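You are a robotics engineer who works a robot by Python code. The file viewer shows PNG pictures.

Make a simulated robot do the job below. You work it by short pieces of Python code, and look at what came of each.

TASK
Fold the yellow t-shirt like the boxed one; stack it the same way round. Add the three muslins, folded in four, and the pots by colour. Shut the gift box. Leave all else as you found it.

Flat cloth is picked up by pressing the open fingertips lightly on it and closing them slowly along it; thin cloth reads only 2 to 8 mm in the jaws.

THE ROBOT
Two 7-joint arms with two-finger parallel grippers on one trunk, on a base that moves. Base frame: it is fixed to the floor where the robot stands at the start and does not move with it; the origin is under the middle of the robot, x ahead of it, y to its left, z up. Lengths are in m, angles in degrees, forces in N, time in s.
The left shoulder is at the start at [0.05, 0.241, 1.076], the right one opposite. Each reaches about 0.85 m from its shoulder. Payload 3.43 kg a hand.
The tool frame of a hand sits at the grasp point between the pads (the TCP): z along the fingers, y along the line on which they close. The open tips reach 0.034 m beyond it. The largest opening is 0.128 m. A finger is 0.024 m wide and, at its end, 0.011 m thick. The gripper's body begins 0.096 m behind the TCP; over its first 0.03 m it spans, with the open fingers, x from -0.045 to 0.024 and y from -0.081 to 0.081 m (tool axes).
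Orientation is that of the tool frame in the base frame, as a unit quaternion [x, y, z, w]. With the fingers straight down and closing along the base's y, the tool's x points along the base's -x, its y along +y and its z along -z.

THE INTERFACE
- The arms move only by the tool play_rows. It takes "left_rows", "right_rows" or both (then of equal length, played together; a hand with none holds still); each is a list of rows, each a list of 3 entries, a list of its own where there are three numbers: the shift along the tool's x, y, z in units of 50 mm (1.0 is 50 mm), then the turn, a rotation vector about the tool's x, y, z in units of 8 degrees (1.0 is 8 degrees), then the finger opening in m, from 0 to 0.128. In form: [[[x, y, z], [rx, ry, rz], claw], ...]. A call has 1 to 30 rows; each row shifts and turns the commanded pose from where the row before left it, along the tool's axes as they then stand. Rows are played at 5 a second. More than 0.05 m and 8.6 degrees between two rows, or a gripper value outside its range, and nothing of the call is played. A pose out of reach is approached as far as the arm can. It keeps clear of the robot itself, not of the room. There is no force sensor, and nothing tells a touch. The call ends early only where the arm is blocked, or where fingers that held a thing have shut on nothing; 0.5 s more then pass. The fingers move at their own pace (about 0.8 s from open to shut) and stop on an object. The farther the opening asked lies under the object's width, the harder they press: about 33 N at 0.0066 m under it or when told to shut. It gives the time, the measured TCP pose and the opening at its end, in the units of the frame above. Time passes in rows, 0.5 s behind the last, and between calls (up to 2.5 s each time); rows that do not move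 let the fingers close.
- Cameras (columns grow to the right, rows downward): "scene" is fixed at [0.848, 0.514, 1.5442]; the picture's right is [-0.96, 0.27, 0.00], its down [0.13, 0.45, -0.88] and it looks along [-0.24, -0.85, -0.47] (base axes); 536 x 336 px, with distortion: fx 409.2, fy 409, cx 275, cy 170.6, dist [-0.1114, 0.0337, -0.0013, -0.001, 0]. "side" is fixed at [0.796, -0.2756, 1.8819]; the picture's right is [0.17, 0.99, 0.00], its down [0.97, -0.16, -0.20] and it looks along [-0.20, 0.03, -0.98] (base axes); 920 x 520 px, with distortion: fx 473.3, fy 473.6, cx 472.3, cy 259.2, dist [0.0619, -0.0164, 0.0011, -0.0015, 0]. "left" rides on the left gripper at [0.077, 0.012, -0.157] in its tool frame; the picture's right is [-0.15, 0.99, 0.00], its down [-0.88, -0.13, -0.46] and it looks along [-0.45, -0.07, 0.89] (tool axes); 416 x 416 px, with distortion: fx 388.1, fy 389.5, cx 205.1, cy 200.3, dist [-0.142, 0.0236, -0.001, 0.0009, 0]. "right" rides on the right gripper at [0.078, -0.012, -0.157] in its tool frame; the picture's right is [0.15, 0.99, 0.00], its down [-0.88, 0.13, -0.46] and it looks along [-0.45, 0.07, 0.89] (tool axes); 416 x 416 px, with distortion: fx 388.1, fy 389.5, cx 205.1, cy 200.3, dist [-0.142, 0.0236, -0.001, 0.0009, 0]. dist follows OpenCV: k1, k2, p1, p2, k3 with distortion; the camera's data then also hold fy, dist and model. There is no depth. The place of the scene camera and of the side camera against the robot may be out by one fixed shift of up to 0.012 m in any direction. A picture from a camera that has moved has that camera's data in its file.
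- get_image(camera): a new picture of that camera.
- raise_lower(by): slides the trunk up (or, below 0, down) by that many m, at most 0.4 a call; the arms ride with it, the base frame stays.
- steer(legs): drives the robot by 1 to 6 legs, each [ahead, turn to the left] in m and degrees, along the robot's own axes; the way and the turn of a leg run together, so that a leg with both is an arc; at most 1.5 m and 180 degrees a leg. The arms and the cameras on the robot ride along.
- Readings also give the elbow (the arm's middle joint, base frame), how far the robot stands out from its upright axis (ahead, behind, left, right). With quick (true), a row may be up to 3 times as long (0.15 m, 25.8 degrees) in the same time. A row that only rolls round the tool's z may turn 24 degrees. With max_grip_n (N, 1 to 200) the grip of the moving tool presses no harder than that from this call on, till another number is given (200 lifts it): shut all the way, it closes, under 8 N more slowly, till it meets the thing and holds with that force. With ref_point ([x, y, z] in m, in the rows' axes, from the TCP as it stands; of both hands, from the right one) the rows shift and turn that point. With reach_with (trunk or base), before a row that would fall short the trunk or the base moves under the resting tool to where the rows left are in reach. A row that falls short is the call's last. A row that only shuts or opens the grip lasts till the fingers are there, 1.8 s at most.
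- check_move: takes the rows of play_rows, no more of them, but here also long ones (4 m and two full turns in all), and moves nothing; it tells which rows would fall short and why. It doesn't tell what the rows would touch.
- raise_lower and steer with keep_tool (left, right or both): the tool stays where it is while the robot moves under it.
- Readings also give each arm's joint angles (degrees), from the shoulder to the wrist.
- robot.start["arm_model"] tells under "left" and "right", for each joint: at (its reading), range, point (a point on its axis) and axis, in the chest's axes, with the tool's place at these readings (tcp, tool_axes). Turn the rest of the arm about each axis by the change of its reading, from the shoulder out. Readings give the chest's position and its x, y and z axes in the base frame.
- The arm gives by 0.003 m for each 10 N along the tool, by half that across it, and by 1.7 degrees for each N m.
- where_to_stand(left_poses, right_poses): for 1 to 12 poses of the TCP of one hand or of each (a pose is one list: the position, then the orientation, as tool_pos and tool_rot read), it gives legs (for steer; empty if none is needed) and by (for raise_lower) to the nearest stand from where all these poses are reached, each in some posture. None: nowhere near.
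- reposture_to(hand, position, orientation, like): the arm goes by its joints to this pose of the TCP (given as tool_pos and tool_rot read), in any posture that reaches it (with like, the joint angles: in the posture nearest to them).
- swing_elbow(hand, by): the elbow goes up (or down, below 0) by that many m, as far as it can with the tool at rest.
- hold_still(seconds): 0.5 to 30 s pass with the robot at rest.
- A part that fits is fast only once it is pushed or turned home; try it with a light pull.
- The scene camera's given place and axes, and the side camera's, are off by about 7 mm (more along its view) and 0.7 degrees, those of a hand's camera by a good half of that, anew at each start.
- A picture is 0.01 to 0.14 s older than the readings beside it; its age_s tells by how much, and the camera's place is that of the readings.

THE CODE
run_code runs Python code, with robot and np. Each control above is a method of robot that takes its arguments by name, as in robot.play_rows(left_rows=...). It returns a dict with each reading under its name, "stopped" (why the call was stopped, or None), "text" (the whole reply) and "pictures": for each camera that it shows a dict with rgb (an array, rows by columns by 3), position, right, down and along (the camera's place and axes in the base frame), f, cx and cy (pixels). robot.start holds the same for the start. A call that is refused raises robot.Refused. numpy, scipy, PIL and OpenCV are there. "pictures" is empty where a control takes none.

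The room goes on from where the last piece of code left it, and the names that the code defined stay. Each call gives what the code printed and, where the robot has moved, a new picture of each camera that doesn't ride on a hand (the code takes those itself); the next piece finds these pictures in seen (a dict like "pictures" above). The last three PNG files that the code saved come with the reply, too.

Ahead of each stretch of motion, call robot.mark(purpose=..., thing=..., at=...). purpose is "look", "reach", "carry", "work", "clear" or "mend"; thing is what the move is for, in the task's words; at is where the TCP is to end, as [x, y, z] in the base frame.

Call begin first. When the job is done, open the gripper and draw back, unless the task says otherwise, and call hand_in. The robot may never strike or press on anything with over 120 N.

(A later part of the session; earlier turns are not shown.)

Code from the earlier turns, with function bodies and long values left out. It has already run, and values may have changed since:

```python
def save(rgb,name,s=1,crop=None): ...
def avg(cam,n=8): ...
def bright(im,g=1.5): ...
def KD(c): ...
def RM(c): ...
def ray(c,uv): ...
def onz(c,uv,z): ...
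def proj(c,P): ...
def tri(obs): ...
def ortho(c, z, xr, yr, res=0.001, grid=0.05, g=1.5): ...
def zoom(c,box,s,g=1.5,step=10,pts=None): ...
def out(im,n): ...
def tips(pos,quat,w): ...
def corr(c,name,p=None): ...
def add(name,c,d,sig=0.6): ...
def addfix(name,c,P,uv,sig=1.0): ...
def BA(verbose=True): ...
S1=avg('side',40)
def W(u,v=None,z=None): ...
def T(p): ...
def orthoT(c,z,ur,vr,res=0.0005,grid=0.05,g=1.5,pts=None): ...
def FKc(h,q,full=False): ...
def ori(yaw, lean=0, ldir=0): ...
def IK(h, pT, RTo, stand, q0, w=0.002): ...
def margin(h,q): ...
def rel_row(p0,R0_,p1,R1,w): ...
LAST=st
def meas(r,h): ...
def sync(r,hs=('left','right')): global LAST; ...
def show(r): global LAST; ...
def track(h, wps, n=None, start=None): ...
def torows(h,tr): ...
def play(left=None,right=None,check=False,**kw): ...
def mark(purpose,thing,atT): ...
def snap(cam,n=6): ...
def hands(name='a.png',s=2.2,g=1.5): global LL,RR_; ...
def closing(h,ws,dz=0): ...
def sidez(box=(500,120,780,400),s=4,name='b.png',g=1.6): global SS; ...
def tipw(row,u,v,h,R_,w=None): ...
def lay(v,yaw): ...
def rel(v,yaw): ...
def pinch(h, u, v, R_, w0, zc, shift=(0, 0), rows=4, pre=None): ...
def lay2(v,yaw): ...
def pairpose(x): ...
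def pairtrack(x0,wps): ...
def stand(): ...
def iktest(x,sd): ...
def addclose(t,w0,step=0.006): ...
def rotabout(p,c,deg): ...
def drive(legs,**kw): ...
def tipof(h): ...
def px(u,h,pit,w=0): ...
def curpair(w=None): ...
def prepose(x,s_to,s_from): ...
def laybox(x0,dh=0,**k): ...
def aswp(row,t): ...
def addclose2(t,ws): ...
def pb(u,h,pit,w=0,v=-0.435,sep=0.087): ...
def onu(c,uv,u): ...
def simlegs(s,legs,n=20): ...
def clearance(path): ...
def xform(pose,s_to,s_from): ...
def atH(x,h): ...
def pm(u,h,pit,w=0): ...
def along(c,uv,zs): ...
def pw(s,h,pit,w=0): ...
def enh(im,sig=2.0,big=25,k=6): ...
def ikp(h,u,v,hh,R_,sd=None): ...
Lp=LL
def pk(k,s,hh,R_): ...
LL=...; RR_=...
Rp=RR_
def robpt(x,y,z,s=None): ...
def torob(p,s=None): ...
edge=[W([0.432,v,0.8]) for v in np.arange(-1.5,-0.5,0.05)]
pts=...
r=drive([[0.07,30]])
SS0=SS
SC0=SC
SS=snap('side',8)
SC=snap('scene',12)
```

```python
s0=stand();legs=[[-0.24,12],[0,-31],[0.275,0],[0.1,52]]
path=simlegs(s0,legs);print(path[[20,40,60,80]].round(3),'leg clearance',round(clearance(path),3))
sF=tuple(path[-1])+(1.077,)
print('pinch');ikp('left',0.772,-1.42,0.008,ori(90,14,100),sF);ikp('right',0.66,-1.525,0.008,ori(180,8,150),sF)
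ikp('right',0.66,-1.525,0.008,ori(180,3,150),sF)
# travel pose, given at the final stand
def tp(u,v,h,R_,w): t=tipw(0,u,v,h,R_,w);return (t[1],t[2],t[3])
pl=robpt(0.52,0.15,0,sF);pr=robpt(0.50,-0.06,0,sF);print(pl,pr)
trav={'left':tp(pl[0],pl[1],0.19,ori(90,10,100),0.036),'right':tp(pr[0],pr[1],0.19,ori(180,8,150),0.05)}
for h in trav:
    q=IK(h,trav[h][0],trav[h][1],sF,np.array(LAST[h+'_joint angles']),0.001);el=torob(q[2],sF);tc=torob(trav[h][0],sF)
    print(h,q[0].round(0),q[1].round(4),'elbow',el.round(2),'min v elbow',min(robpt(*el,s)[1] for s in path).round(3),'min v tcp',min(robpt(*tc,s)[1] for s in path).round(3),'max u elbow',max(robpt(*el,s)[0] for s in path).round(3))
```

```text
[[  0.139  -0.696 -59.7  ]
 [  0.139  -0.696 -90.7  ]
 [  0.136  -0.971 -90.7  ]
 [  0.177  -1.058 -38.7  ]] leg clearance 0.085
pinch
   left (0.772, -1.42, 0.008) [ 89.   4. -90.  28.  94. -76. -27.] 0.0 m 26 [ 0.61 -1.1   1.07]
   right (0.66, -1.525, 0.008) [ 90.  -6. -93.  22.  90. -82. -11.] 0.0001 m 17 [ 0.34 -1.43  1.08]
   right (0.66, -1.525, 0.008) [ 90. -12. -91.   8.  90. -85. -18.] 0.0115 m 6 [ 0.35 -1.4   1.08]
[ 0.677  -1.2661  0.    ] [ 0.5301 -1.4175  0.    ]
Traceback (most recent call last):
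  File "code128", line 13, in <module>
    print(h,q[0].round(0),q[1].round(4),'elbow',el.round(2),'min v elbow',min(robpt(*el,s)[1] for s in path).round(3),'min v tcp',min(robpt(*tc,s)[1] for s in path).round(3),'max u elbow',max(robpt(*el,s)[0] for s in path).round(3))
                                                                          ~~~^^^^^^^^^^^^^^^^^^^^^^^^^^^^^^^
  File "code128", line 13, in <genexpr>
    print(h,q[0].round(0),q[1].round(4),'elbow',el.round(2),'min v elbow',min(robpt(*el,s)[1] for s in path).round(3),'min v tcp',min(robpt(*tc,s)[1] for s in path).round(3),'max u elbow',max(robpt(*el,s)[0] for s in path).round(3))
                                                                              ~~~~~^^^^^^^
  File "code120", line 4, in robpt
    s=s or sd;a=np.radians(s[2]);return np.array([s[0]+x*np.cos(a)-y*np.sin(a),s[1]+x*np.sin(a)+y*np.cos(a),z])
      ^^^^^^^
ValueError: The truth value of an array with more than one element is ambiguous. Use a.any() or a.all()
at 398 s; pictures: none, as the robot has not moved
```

```python
legs=[[-0.24,12],[0,-33],[0.295,0],[0.1,58]]
path=simlegs(s0,legs);print(path[[20,40,60,80]].round(3),'leg clearance',round(clearance(path),3))
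sF=tuple(path[-1])+(1.077,)
print('pinch');ikp('left',0.772,-1.42,0.008,ori(90,18,100),sF);ikp('right',0.66,-1.525,0.008,ori(180,6,140),sF)
pl=robpt(0.54,0.15,0,sF);pr=robpt(0.52,-0.06,0,sF);print(pl,pr)
trav={'left':tp(pl[0],pl[1],0.19,ori(90,12,100),0.036),'right':tp(pr[0],pr[1],0.19,ori(180,6,140),0.05)}
for h in trav:
    q=IK(h,trav[h][0],trav[h][1],sF,np.array(LAST[h+'_joint angles']),0.001);el=torob(q[2],sF);tc=torob(trav[h][0],sF)
    print(h,q[0].round(0),q[1].round(4),'elbow',el.round(2),'min v elbow',min(robpt(*el,tuple(s))[1] for s in path).round(3),'min v tcp',min(robpt(*tc,tuple(s))[1] for s in path).round(3),'max u elbow',max(robpt(*el,tuple(s))[0] for s in path).round(3))
```

```text
[[  0.139  -0.696 -59.7  ]
 [  0.139  -0.696 -92.7  ]
 [  0.126  -0.99  -92.7  ]
 [  0.168  -1.076 -34.7  ]] leg clearance 0.085
pinch
   left (0.772, -1.42, 0.008) [ 88.   5. -89.  33.  94. -72. -28.] 0.0 m 28 [ 0.6  -1.08  1.07]
   right (0.66, -1.525, 0.008) [ 91.  -1. -95.  27.  92. -84.  -6.] 0.0 m 22 [ 0.34 -1.46  1.08]
[ 0.6974 -1.2604  0.    ] [ 0.5614 -1.4216  0.    ]
left [ 118.   34. -100.   82.  112.  -87.   -7.] 0.0 elbow [0.29 0.4  1.2 ] min v elbow -1.298 min v tcp -1.532 max u elbow 0.705
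right [ 121.   14. -105.   74.  116.  -90.   22.] 0.0 elbow [ 0.31 -0.3   1.23] min v elbow -1.5 min v tcp -1.535 max u elbow 0.256
at 398 s; pictures: none, as the robot has not moved
```

```python
mark('mend','lilac muslin (stand clear of the table edge)',(0.65,-1.23,1.01))
r=robot.raise_lower(by=-0.056);sync(r);show(r)
if not r['stopped']:
    s0=stand()
    pl=robpt(0.48,0.15,0,sF);pr=robpt(0.47,-0.06,0,sF)
    trav={'left':tp(pl[0],pl[1],0.18,ori(90,12,100),0.036),'right':tp(pr[0],pr[1],0.18,ori(180,6,140),0.05)}
    tl=track('left',[aswp(10,xform(trav['left'],sF,s0))]);tr=track('right',[aswp(10,xform(trav['right'],sF,s0))])
    print(tl[-1][0],tr[-1][0])
    play(tl,tr,check=True)
```

```text
t 399.1 stopped the arm was blocked; the commanded pose is now the measured one base [0.3354, -0.883, -65.5] chest z 1.0984
  left [ 0.3697 -1.3778  1.0046] err mm [0. 0. 0.] rot err [0. 0. 0.] w 0.0304 q [116  16 -99  89 110 -74   4]
  right [ 0.1906 -1.4527  1.0225] err mm [0. 0. 0.] rot err [0. 0. 0.] w 0.0497 q [ 119   45 -101   97  106  -89  -67]
at 399 s; pictures: scene, side
```

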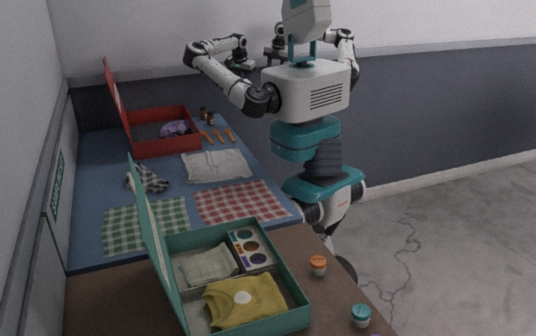

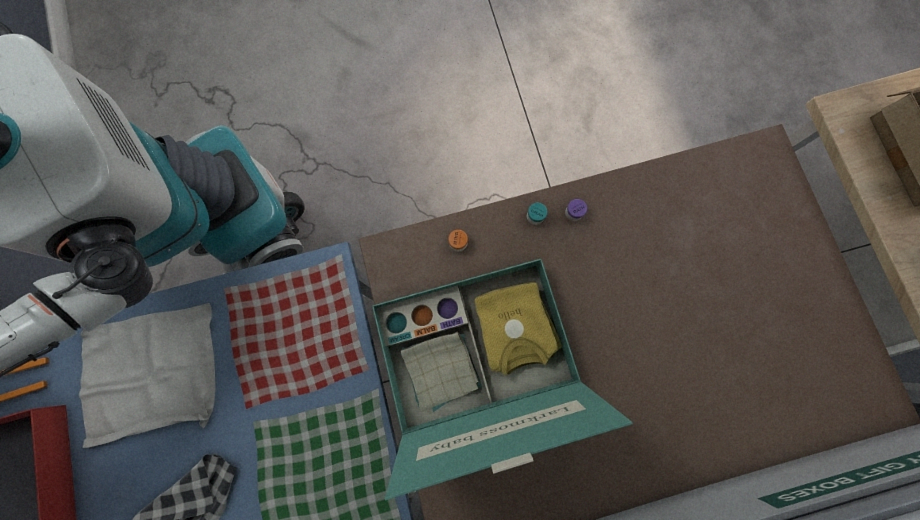

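```python
mark('mend','lilac muslin (back away from the table edge)',(0.37,-1.10,1.0))
r=drive([[-0.24,10]])
print(np.round(stand(),3),tipof('left').round(3),tipof('right').round(3))
hands('a.png')
```

```text
t 400.8 stopped None base [0.2155, -0.6725, -55.7] chest z 1.0985
  left [ 0.3522 -1.1245  1.0046] err mm [0. 0. 0.] rot err [0. 0. 0.] w 0.0304 q [116  16 -99  89 109 -74   4]
  right [ 0.1885 -1.2287  1.0229] err mm [0. 0. 0.] rot err [0. 0. 0.] w 0.0497 q [ 119   45 -101   97  106  -88  -67]
[  0.142  -0.692 -61.9     1.098] [ 0.348 -1.133  0.972] [ 0.193 -1.233  0.989]
at 401 s; pictures: scene, side, a.png
```

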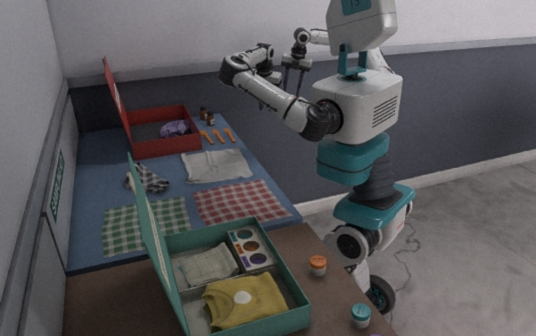

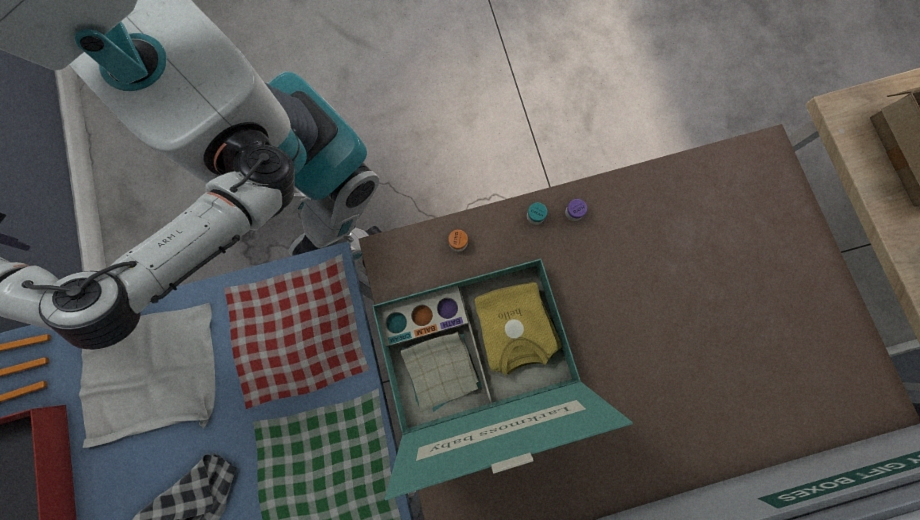

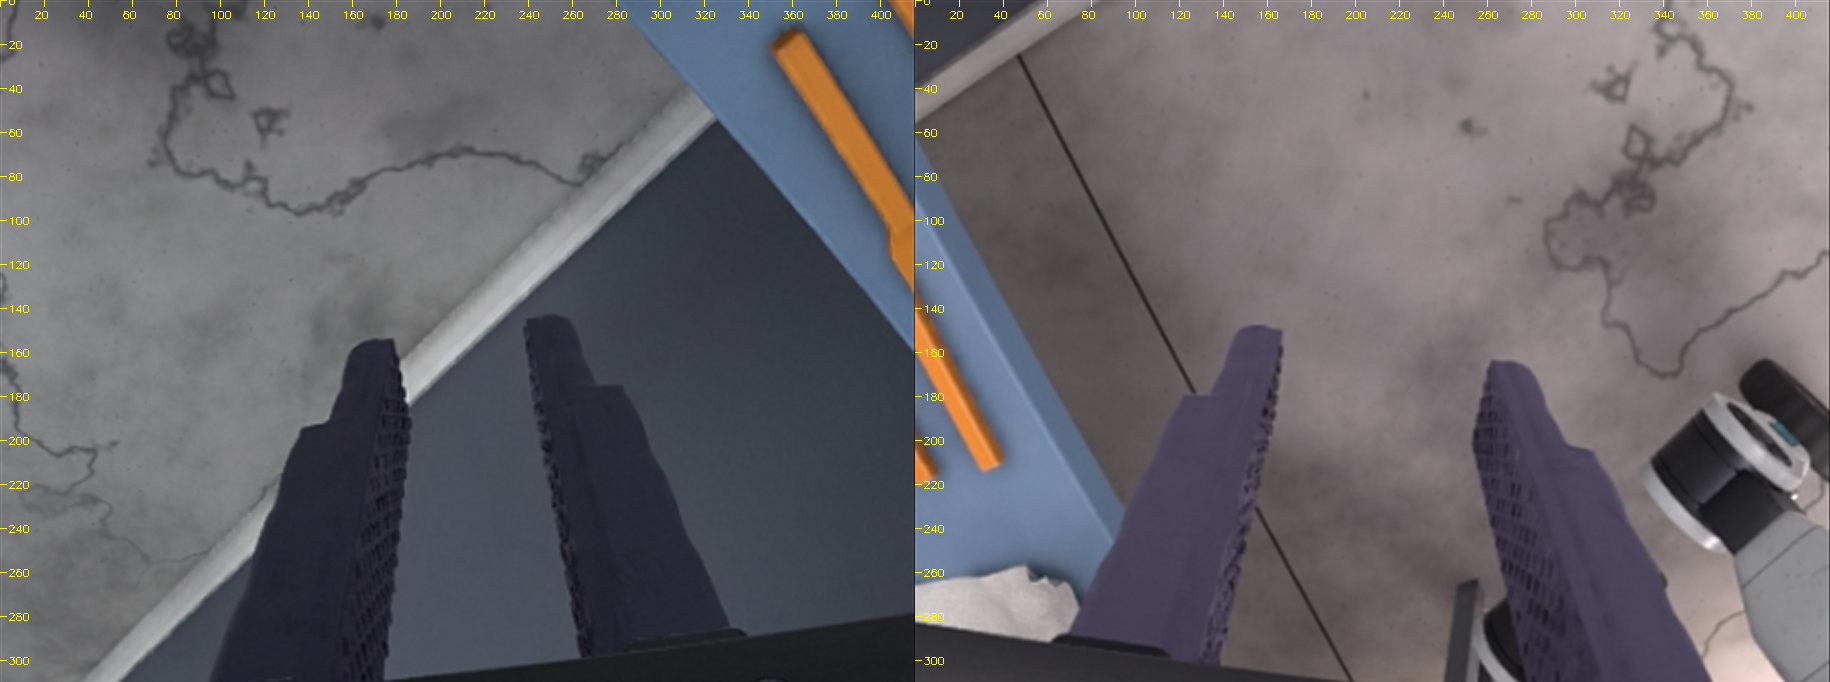

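```python
s0=stand()
legs=[[0,-92.7-s0[2]],[0.30,0],[0.1,58]]
path=simlegs(s0,legs);print(path[[20,40,60]].round(3),'leg clearance',round(clearance(path),3))
sF=tuple(path[-1])+(s0[3],)
pl=robpt(0.48,0.15,0,sF);pr=robpt(0.47,-0.06,0,sF)
trav={'left':tp(pl[0],pl[1],0.18,ori(90,12,100),0.036),'right':tp(pr[0],pr[1],0.18,ori(180,6,140),0.05)}
tl=track('left',[aswp(12,xform(trav['left'],sF,s0))]);tr=track('right',[aswp(12,xform(trav['right'],sF,s0))])
print(tl[-1][0],tr[-1][0])
r=play(tl,tr,check=True)
for h in trav:
    q=IK(h,trav[h][0],trav[h][1],sF,np.array(LAST[h+'_joint angles']),0.001);el=torob(q[2],sF);tc=torob(trav[h][0],sF)
    print(h,q[0].round(0),q[1].round(4),'elbow',el.round(2),'min v elbow',min(robpt(*el,tuple(s))[1] for s in path).round(3),'min v tcp',min(robpt(*tc,tuple(s))[1] for s in path).round(3))
```

```text
[[  0.142  -0.692 -92.7  ]
 [  0.127  -0.992 -92.7  ]
 [  0.17   -1.077 -34.7  ]] leg clearance 0.086
[ 0.5021 -1.0379  1.0133] [ 0.3087 -1.1314  1.0138]
left rows 12 max step 0.43 max turn 0.19
right rows 12 max step 0.38 max turn 1.29
every row is in reach
left [117.  42. -99. 101. 109. -84.   3.] 0.0 elbow [0.27 0.43 1.21] min v elbow -1.28 min v tcp -1.473
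right [ 121.   20. -103.   90.  113.  -86.   33.] 0.0 elbow [ 0.31 -0.33  1.25] min v elbow -1.522 min v tcp -1.489
at 401 s; pictures: scene, side
```

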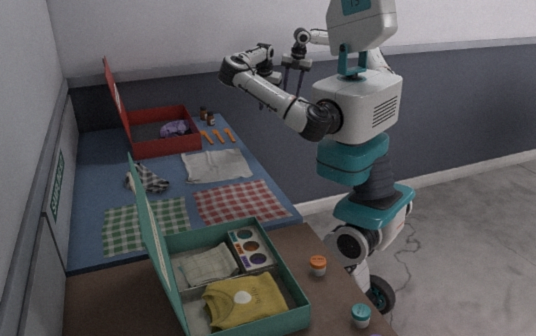

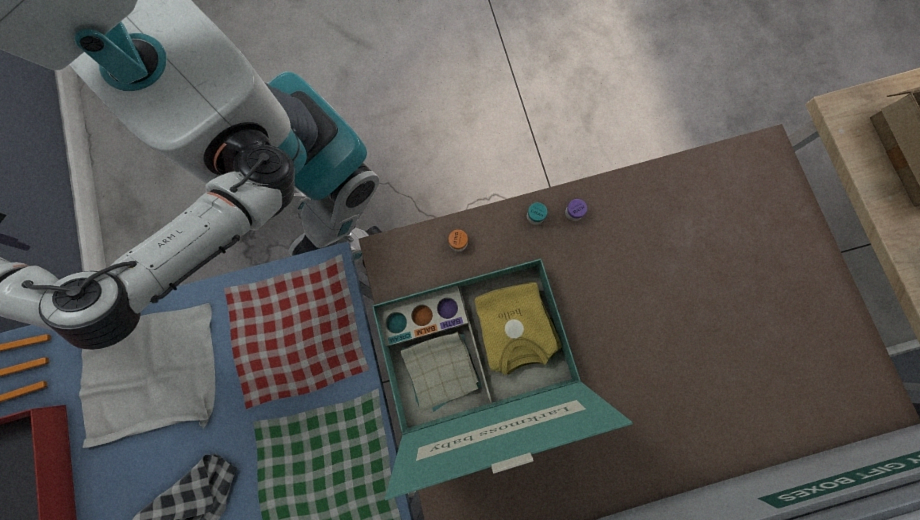

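```python
mark('reach','lilac muslin',(0.65,-1.23,1.01))
tl=track('left',[aswp(15,xform(trav['left'],sF,s0))]);tr=track('right',[aswp(15,xform(trav['right'],sF,s0))])
r=play(tl,tr)
if not r['stopped']:
    r=drive(legs)
    print(np.round(stand(),3),tipof('left').round(3),tipof('right').round(3))
    hands('a.png')
```

```text
t 404.2 stopped None base [0.2157, -0.6727, -55.7] chest z 1.098
  left [ 0.5028 -1.0386  1.0125] err mm [ 0.7 -0.7 -0.8] rot err [-0.1  0.3 -0.1] w 0.0364 q [ 120   42 -102  101  111  -82    2]
  right [ 0.3095 -1.1325  1.0129] err mm [ 0.8 -1.1 -0.9] rot err [ 0.2 -0.   0. ] w 0.0497 q [ 123   19 -106   90  116  -84   32]
t 410.5 stopped None base [0.2844, -1.0552, -29.1] chest z 1.098
  left [ 0.6471 -1.2257  1.0123] err mm [0. 0. 0.] rot err [0. 0. 0.] w 0.0364 q [ 120   42 -102  101  111  -82    2]
  right [ 0.5165 -1.3965  1.0127] err mm [0. 0. 0.] rot err [0. 0. 0.] w 0.0497 q [ 123   19 -106   90  115  -84   32]
[  0.169  -1.08  -35.3     1.098] [ 0.648 -1.233  0.979] [ 0.519 -1.399  0.979]
at 411 s; pictures: scene, side, a.png
```

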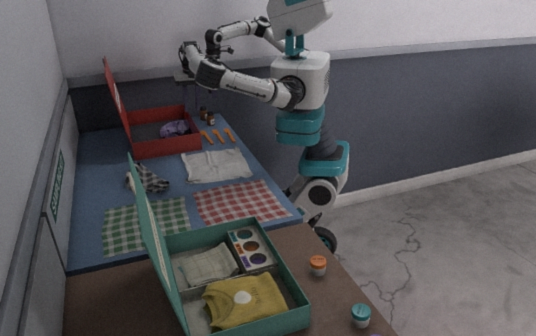

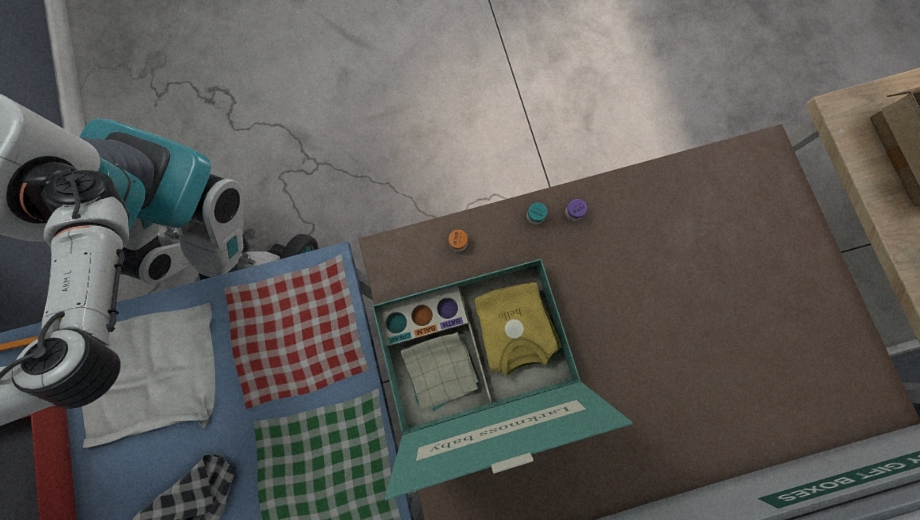

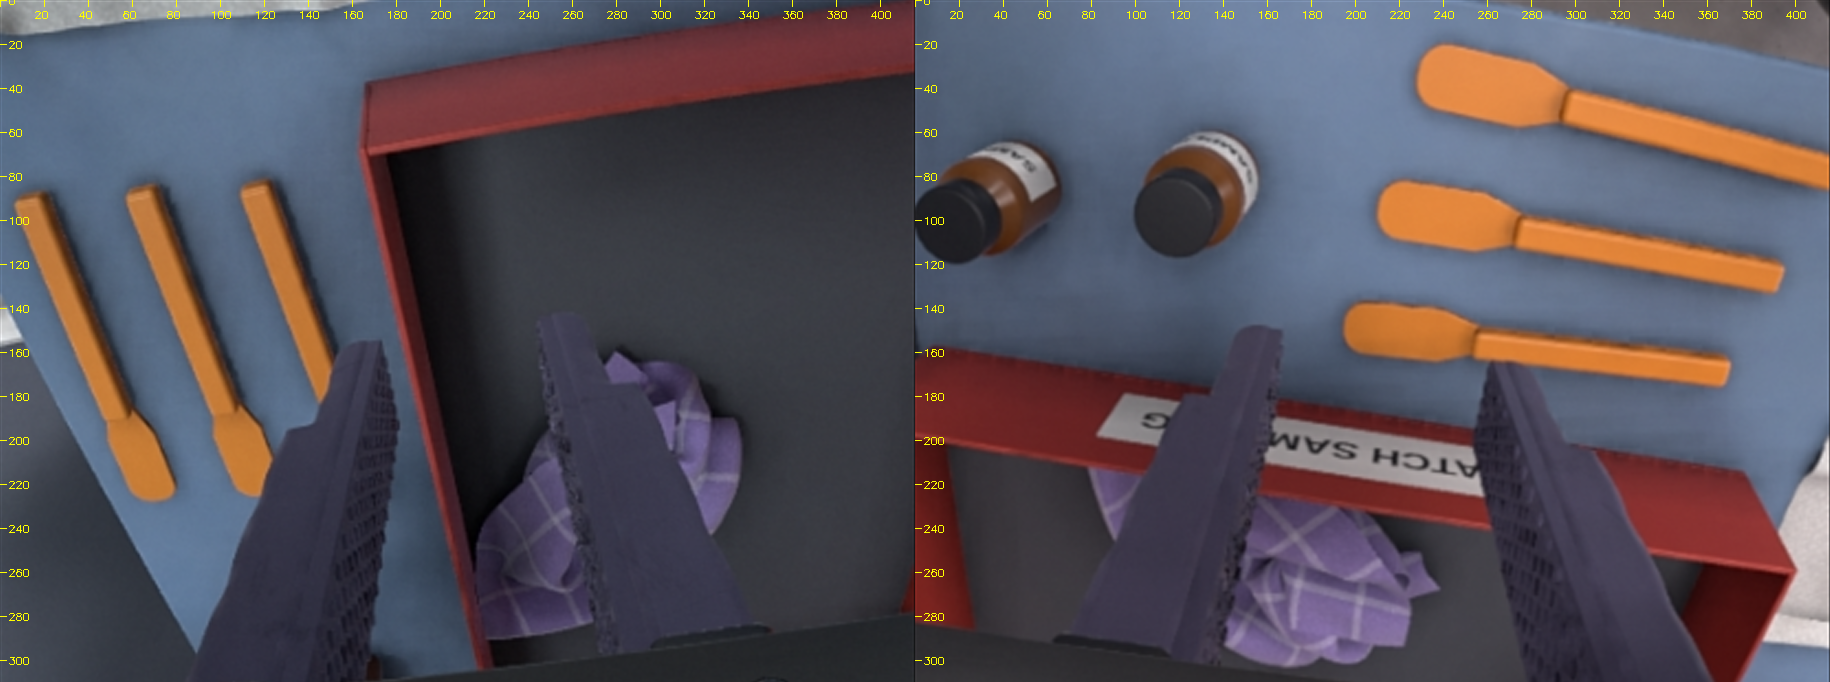

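```python
def onv(c,uv,v):
    d=T(ray(c,uv)[0]);p=T(c['position']);return p+d*(v-p[1])/d[1]
print('rail',onv(SC,(400,52),-1.645).round(3),onv(SC,(400,46),-1.645).round(3))
RLp=ori(90,22,95);RRp=ori(180,5,170)
tl=track('left',[tipw(10,0.765,-1.385,0.10,RLp,0.034)]);tr=track('right',[tipw(10,0.675,-1.52,0.105,ori(180,8,170),0.05)])
r=play(tl,tr,check=True)
tl2=track('left',[tipw(10,0.765,-1.385,0.10,RLp,0.034),tipw(16,0.772,-1.418,0.008,RLp)]);tr2=track('right',[tipw(10,0.675,-1.52,0.105,ori(180,8,170),0.05),tipw(16,0.66,-1.525,0.008,RRp)])
r=play(tl2,tr2,check=True)
```

```text
rail [-0.721 -1.645  1.031] [-0.715 -1.645  1.068]
left rows 10 max step 0.6 max turn 0.18
right rows 10 max step 0.62 max turn 0.08
every row is in reach
left rows 16 max step 0.56 max turn 0.18
right rows 16 max step 0.61 max turn 0.09
every row is in reach
at 411 s; pictures: scene, side
```

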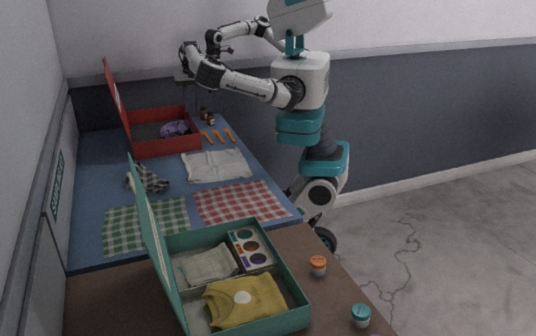

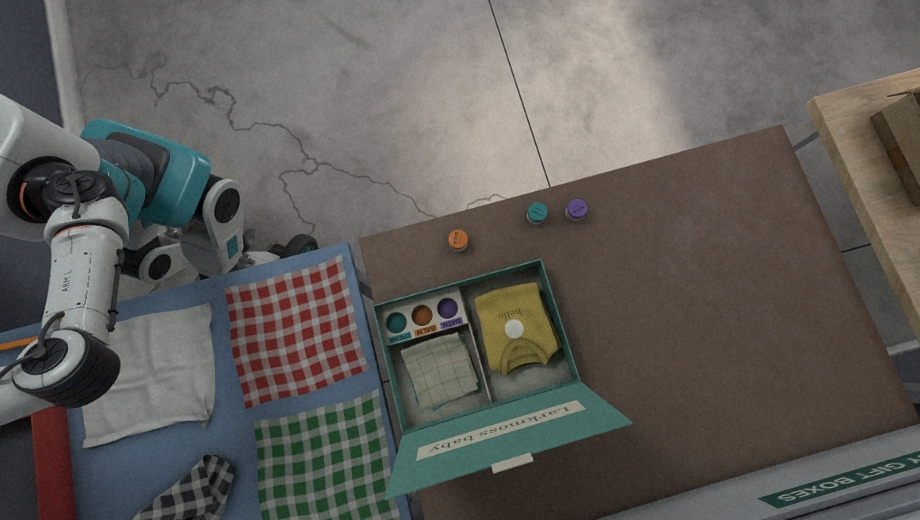

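```python
La,Ra=LL,RR_
mark('reach','lilac muslin',(0.772,-1.418,0.84))
tl=track('left',[tipw(10,0.765,-1.385,0.10,RLp,0.034)]);tr=track('right',[tipw(10,0.675,-1.51,0.10,ori(180,8,170),0.05)])
r=play(tl,tr)
hands('a.png',g=1.9)
Lb,Rb=LL,RR_
```

```text
t 413.0 stopped None base [0.2845, -1.0553, -29.1] chest z 1.0973
  left [ 0.7639 -1.3721  0.9312] err mm [-0.   0.2 -0.3] rot err [ 0.1 -0.2 -0.1] w 0.0333 q [ 100   20 -100   57  107  -69  -20]
  right [ 0.6701 -1.5086  0.9332] err mm [-0.2  0.6 -0.5] rot err [-0.1  0.1  0. ] w 0.0497 q [ 100   -4 -106   25  109  -85   -7]
at 413 s; pictures: scene, side, a.png
```

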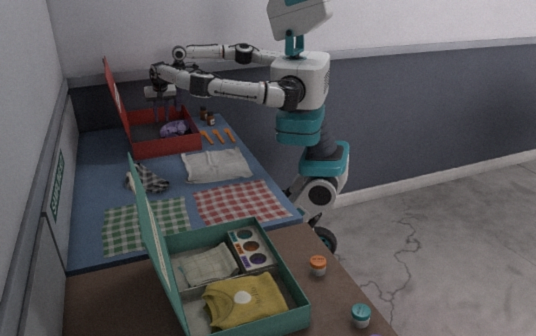

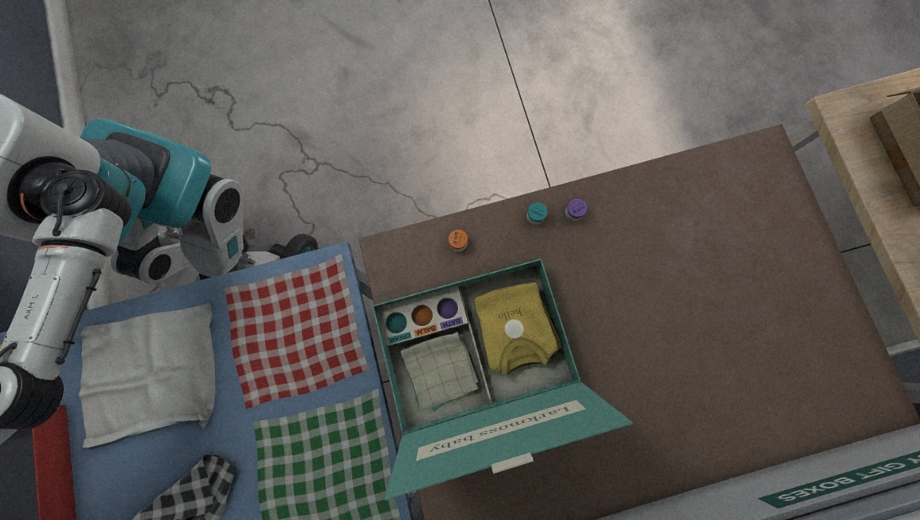

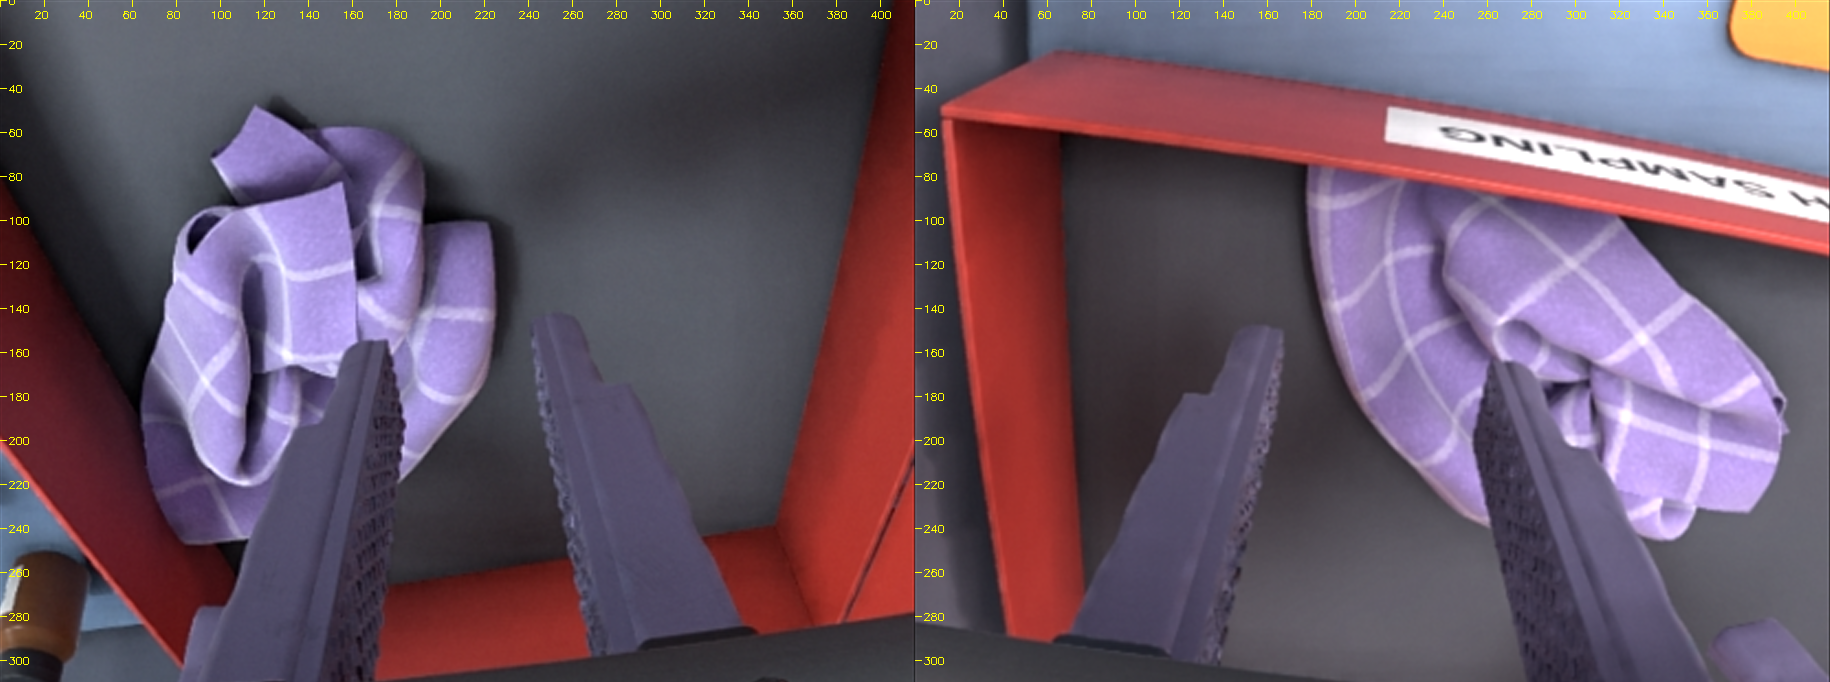

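```python
out(zoom(Lb,(55,35,240,255),5.5,1.7,10),'a.png')
out(zoom(Rb,(165,55,405,255),5.5,1.4,10),'b.png')
out(zoom(La,(205,150,345,300),7.5,2.6,10),'c.png')
```

```text
at 413 s; pictures: a.png, b.png, c.png
```

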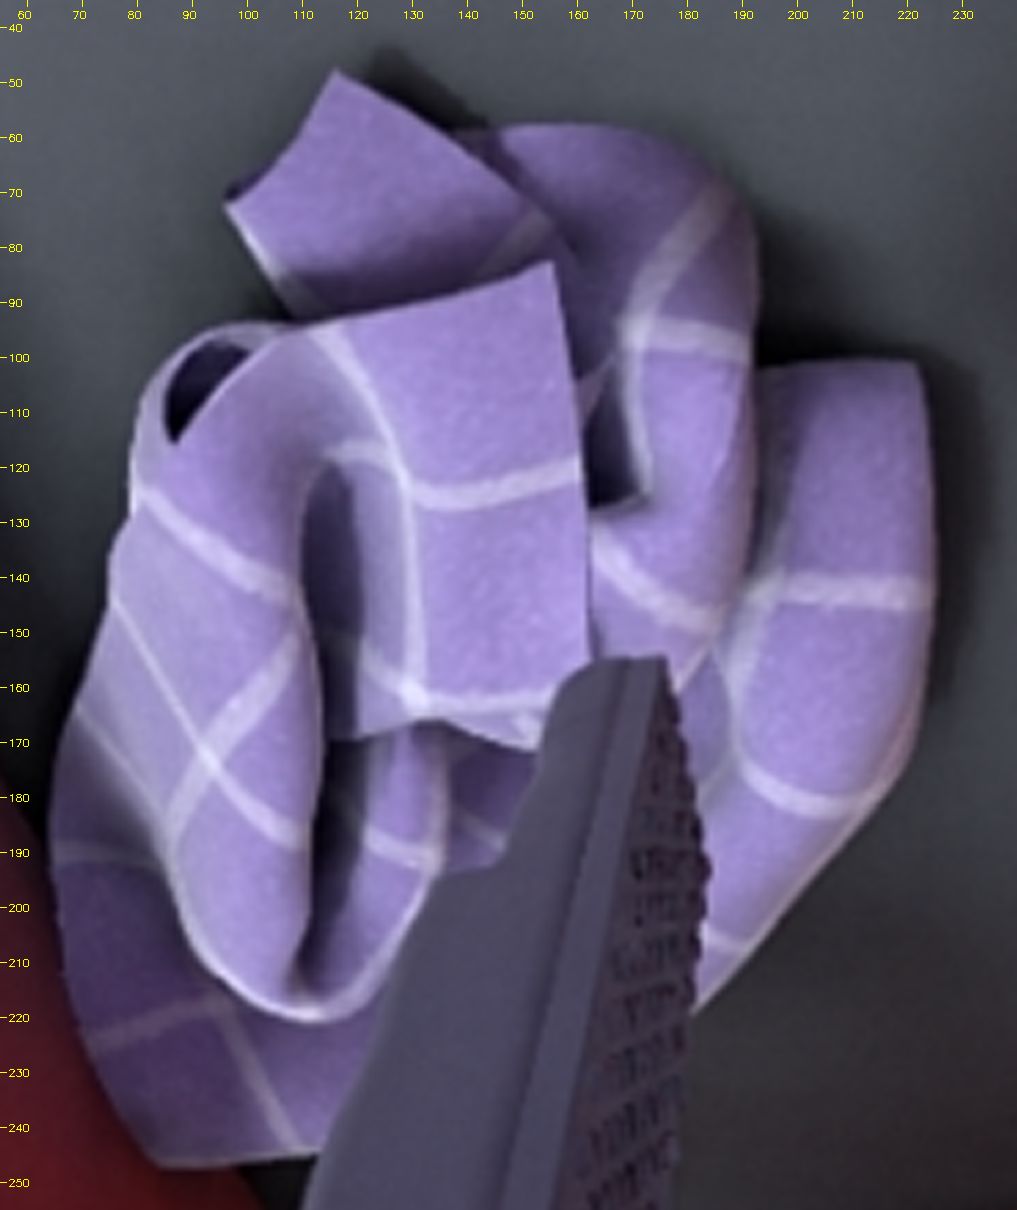

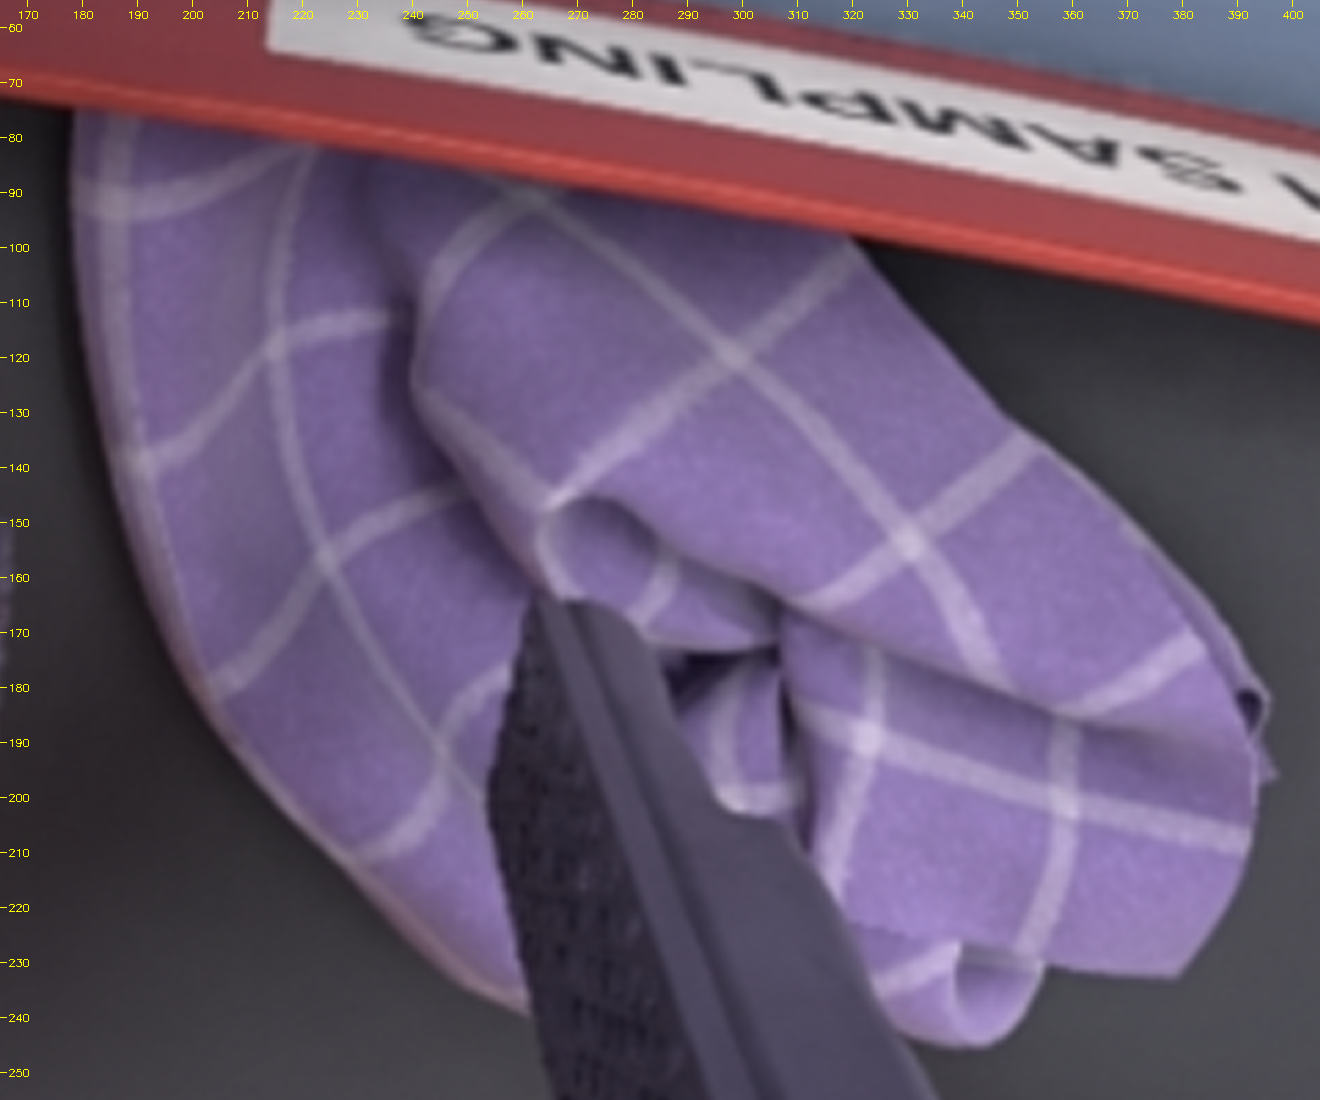

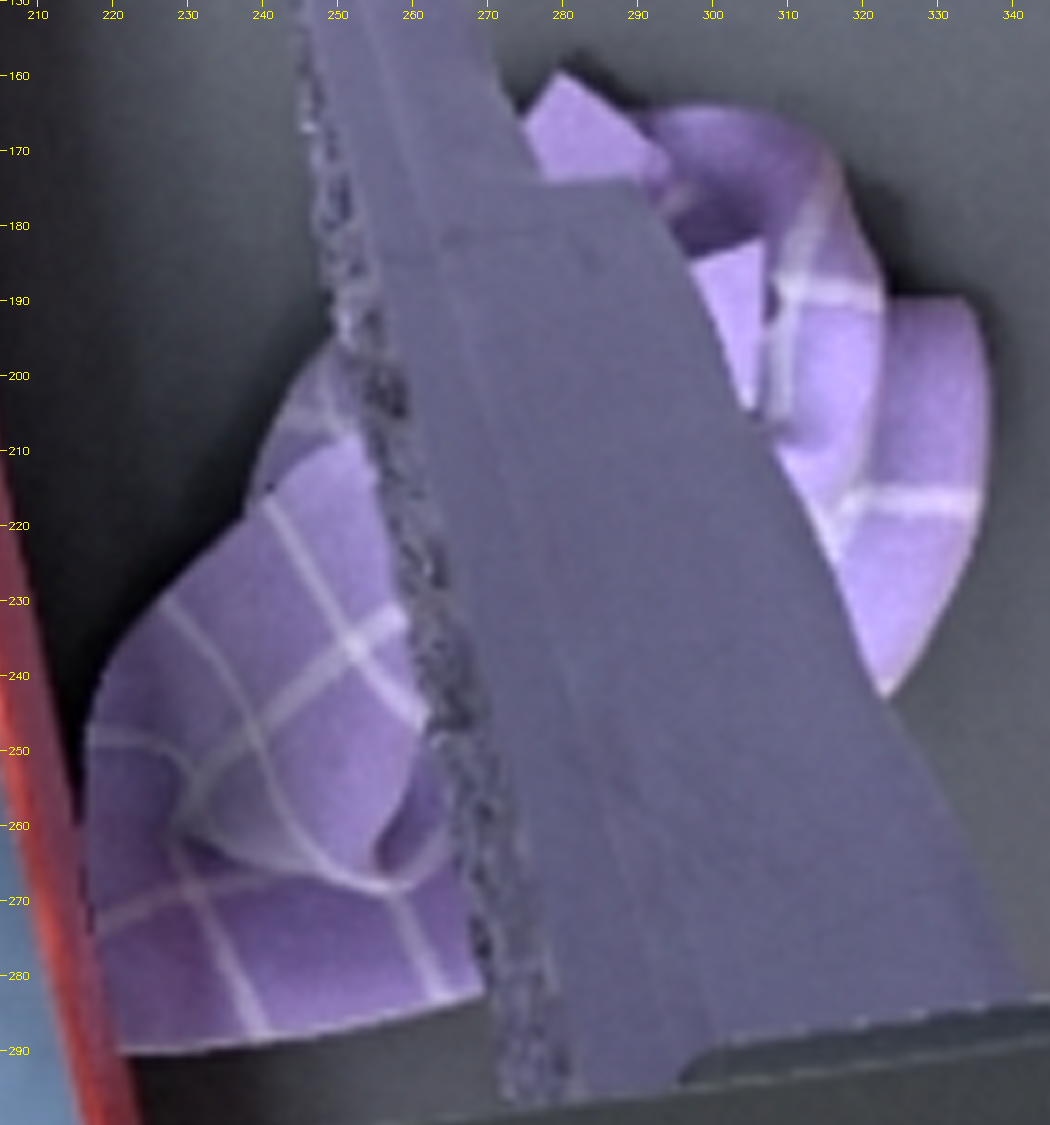

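```python
out(orthoT(S1,0.802,(0.42,1.08),(0.2,0.6),0.0005,0,1.5),'a.png')
P={}
for nm,obs in [('C1',[(Lb,(155.5,82.5)),(Rb,(379,232))]),('x11',[(Lb,(129.5,124)),(Rb,(359,201))]),('x21',[(Lb,(130,162)),(Rb,(323,189))]),
 ('e_l1',[(Lb,(115,94)),(Rb,(392,208))]),('e_l3',[(Lb,(80,125)),(Rb,(383,172)),(La,(251,208))]),('e_l4',[(Lb,(75,144)),(Rb,(353,135)),(La,(240,216))]),('e_l5',[(Lb,(68,164)),(Rb,(321,101)),(La,(226,229))]),
 ('e_l6',[(Lb,(64,190)),(La,(216.5,248))]),('e_l7',[(Lb,(71,225)),(La,(218,273))]),('C4',[(Lb,(84,247)),(La,(221,290.5))]),
 ('in1',[(Lb,(95,217)),(La,(231,268.5))]),('rimA',[(Lb,(109,245)),(La,(240,289)),(Rb,(186,92))]),('rimB',[(La,(264,283)),(Rb,(190,140))]),('inB',[(La,(256.5,268.5)),(Rb,(215,118))]),
 ('C3',[(Lb,(222,100.5)),(La,(334,189.5))]),('C3rim1',[(Lb,(224,143)),(La,(336,217))]),('C3in1',[(Lb,(195,142)),(La,(318,217))]),
 ('C2',[(Lb,(116,48)),(La,(280,159.5))]),('C2r',[(Lb,(153,75)),(La,(296,175))])]:
    p,e=tri(obs);P[nm]=T(p);print(nm,T(p).round(3),np.round(e,1).tolist())
```

```text
C1 [ 0.738 -1.365  0.838] [[-1.2, -0.6], [-0.7, 0.7]]
x11 [ 0.713 -1.392  0.837] [[-1.9, -0.9], [-1.4, 1.2]]
x21 [ 0.706 -1.423  0.839] [[-0.7, -0.3], [-0.6, 0.6]]
e_l1 [ 0.712 -1.366  0.84 ] [[-1.2, -0.5], [-0.9, 0.7]]
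e_l3 [ 0.681 -1.385  0.839] [[-2.4, 0.7], [0.5, -2.8], [3.2, -0.2]]
e_l4 [ 0.667 -1.41   0.823] [[-1.2, -2.1], [-0.5, -0.0], [0.6, 1.2]]
e_l5 [ 0.649 -1.436  0.812] [[-0.5, -1.7], [0.3, -1.0], [0.9, 1.2]]
e_l6 [ 0.632 -1.468  0.81 ] [[-0.1, -1.0], [0.0, 0.7]]
e_l7 [ 0.629 -1.497  0.825] [[-0.1, -1.1], [0.1, 0.8]]
C4 [ 0.628 -1.531  0.826] [[-0.1, -0.7], [0.1, 0.5]]
in1 [ 0.646 -1.509  0.81 ] [[-0.1, -0.6], [0.0, 0.4]]
rimA [ 0.654 -1.532  0.828] [[0.0, -0.5], [0.3, 0.5], [0.3, -0.5]]
rimB [ 0.687 -1.524  0.83 ] [[0.8, 0.3], [0.6, -1.5]]
inB [ 0.677 -1.51   0.814] [[-1.5, -0.5], [-1.1, 2.7]]
C3 [ 0.779 -1.408  0.804] [[0.3, -1.3], [-0.2, 0.8]]
C3rim1 [ 0.776 -1.43   0.827] [[0.1, -1.1], [-0.1, 0.7]]
C3in1 [ 0.755 -1.425  0.826] [[0.0, -0.6], [-0.0, 0.4]]
C2 [ 0.716 -1.35   0.811] [[0.3, -1.4], [-0.2, 0.8]]
C2r [ 0.734 -1.377  0.806] [[0.2, -1.0], [-0.2, 0.6]]
at 413 s; pictures: a.png
```

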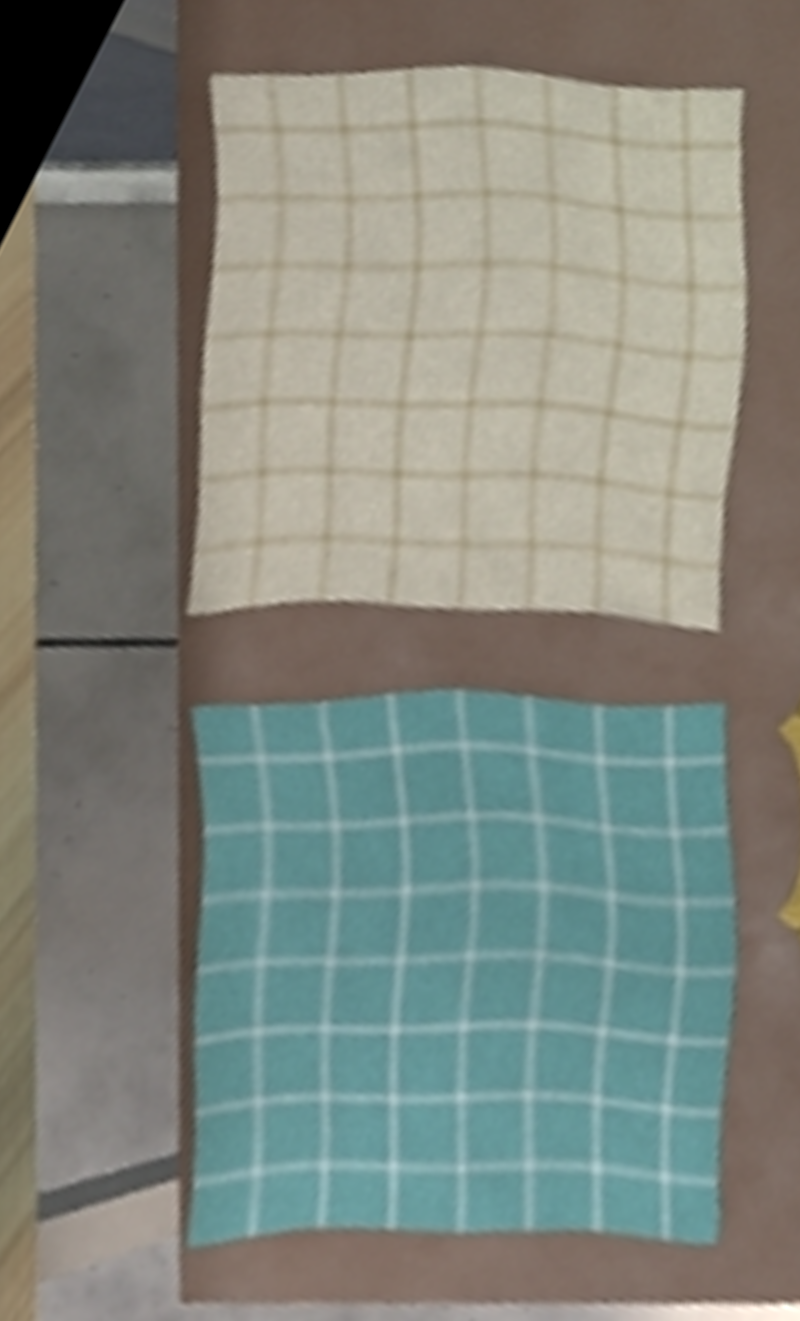

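```python
print('table end',T(onz(Rb,(52,10),0.8)).round(3),'rim',T(onz(Rb,(180,72),0.877)).round(3),T(onz(Rb,(240,83),0.877)).round(3),'sil',T(onz(Rb,(178,92),0.822)).round(3))
RL1=ori(0,40,90);RR1=ori(180,4,175)
ax=-RL1.apply([0,0,1])
tipL=np.array([0.724,-1.388,0.030])
pre=tipL+0.05*ax
tl=track('left',[tipw(11,*pre,ori(4,39,90),0.032),tipw(17,*tipL,RL1,0.032)])
tr=track('right',[tipw(9,0.658,-1.529,0.06,ori(180,5,175),0.032),tipw(16,0.655,-1.529,0.014,RR1,0.032)],n=17)
r=play(tl,tr,check=True)
ikp('left',*tipL,RL1);ikp('right',0.655,-1.529,0.014,RR1)
```

```text
table end [ 0.618 -1.634  0.8  ] rim [ 0.627 -1.534  0.877] [ 0.628 -1.502  0.877] sil [ 0.657 -1.538  0.822]
left rows 17 max step 0.23 max turn 1.44
right rows 17 max step 0.18 max turn 0.06
every row is in reach
   left (np.float64(0.724), np.float64(-1.388), np.float64(0.03)) [  79.   37.  -85.   82.   90.  -49. -102.] 0.0 m 60 [ 0.66 -0.92  1.05]
   right (0.655, -1.529, 0.014) [ 89.  -4. -93.  20.  93. -84. -11.] 0.0001 m 18 [ 0.35 -1.45  1.09]
at 413 s; pictures: scene, side
```

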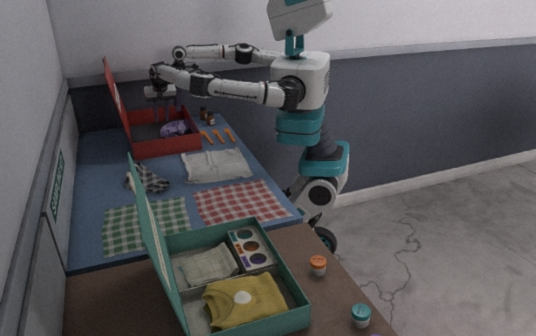

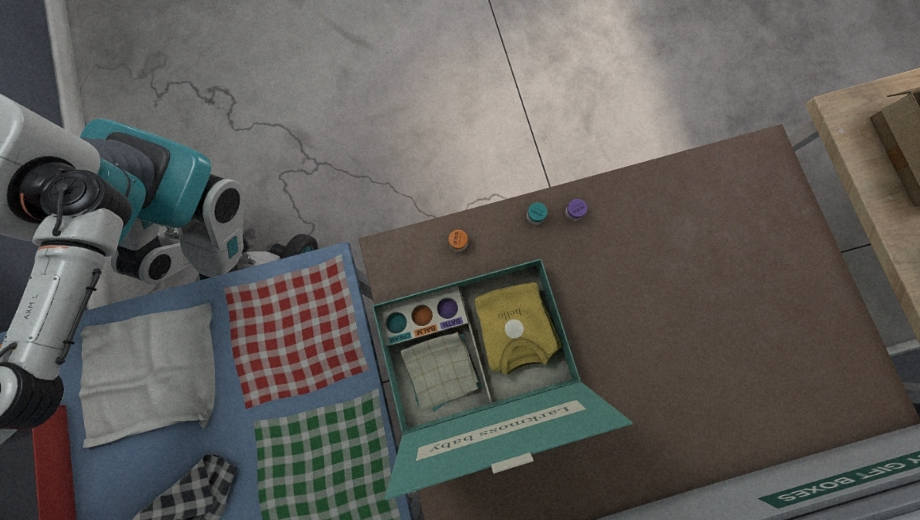

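```python
tl=track('left',[tipw(16,*pre,ori(2,39.5,90),0.032),tipw(22,*tipL,RL1,0.032)])
tr=track('right',[tipw(13,0.658,-1.529,0.06,ori(180,5,175),0.032),tipw(21,0.655,-1.529,0.014,RR1,0.032)],n=22)
mark('reach','lilac muslin',tl[-1][0])
r=play(tl,tr)
hands('a.png',g=2.0)
```

```text
t 418.3 stopped None base [0.2845, -1.0553, -29.1] chest z 1.0991
  left [ 0.7239 -1.3658  0.8566] err mm [-0.1  0.4  0.6] rot err [-0.1  0.1  0.1] w 0.042 q [  86   36  -96   82   97  -43 -103]
  right [ 0.6522 -1.5292  0.8484] err mm [-0.5 -0.4  0.5] rot err [ 0.2 -0.3  0. ] w 0.0318 q [  92   -3 -106   23  106  -81  -10]
at 419 s; pictures: scene, side, a.png
```

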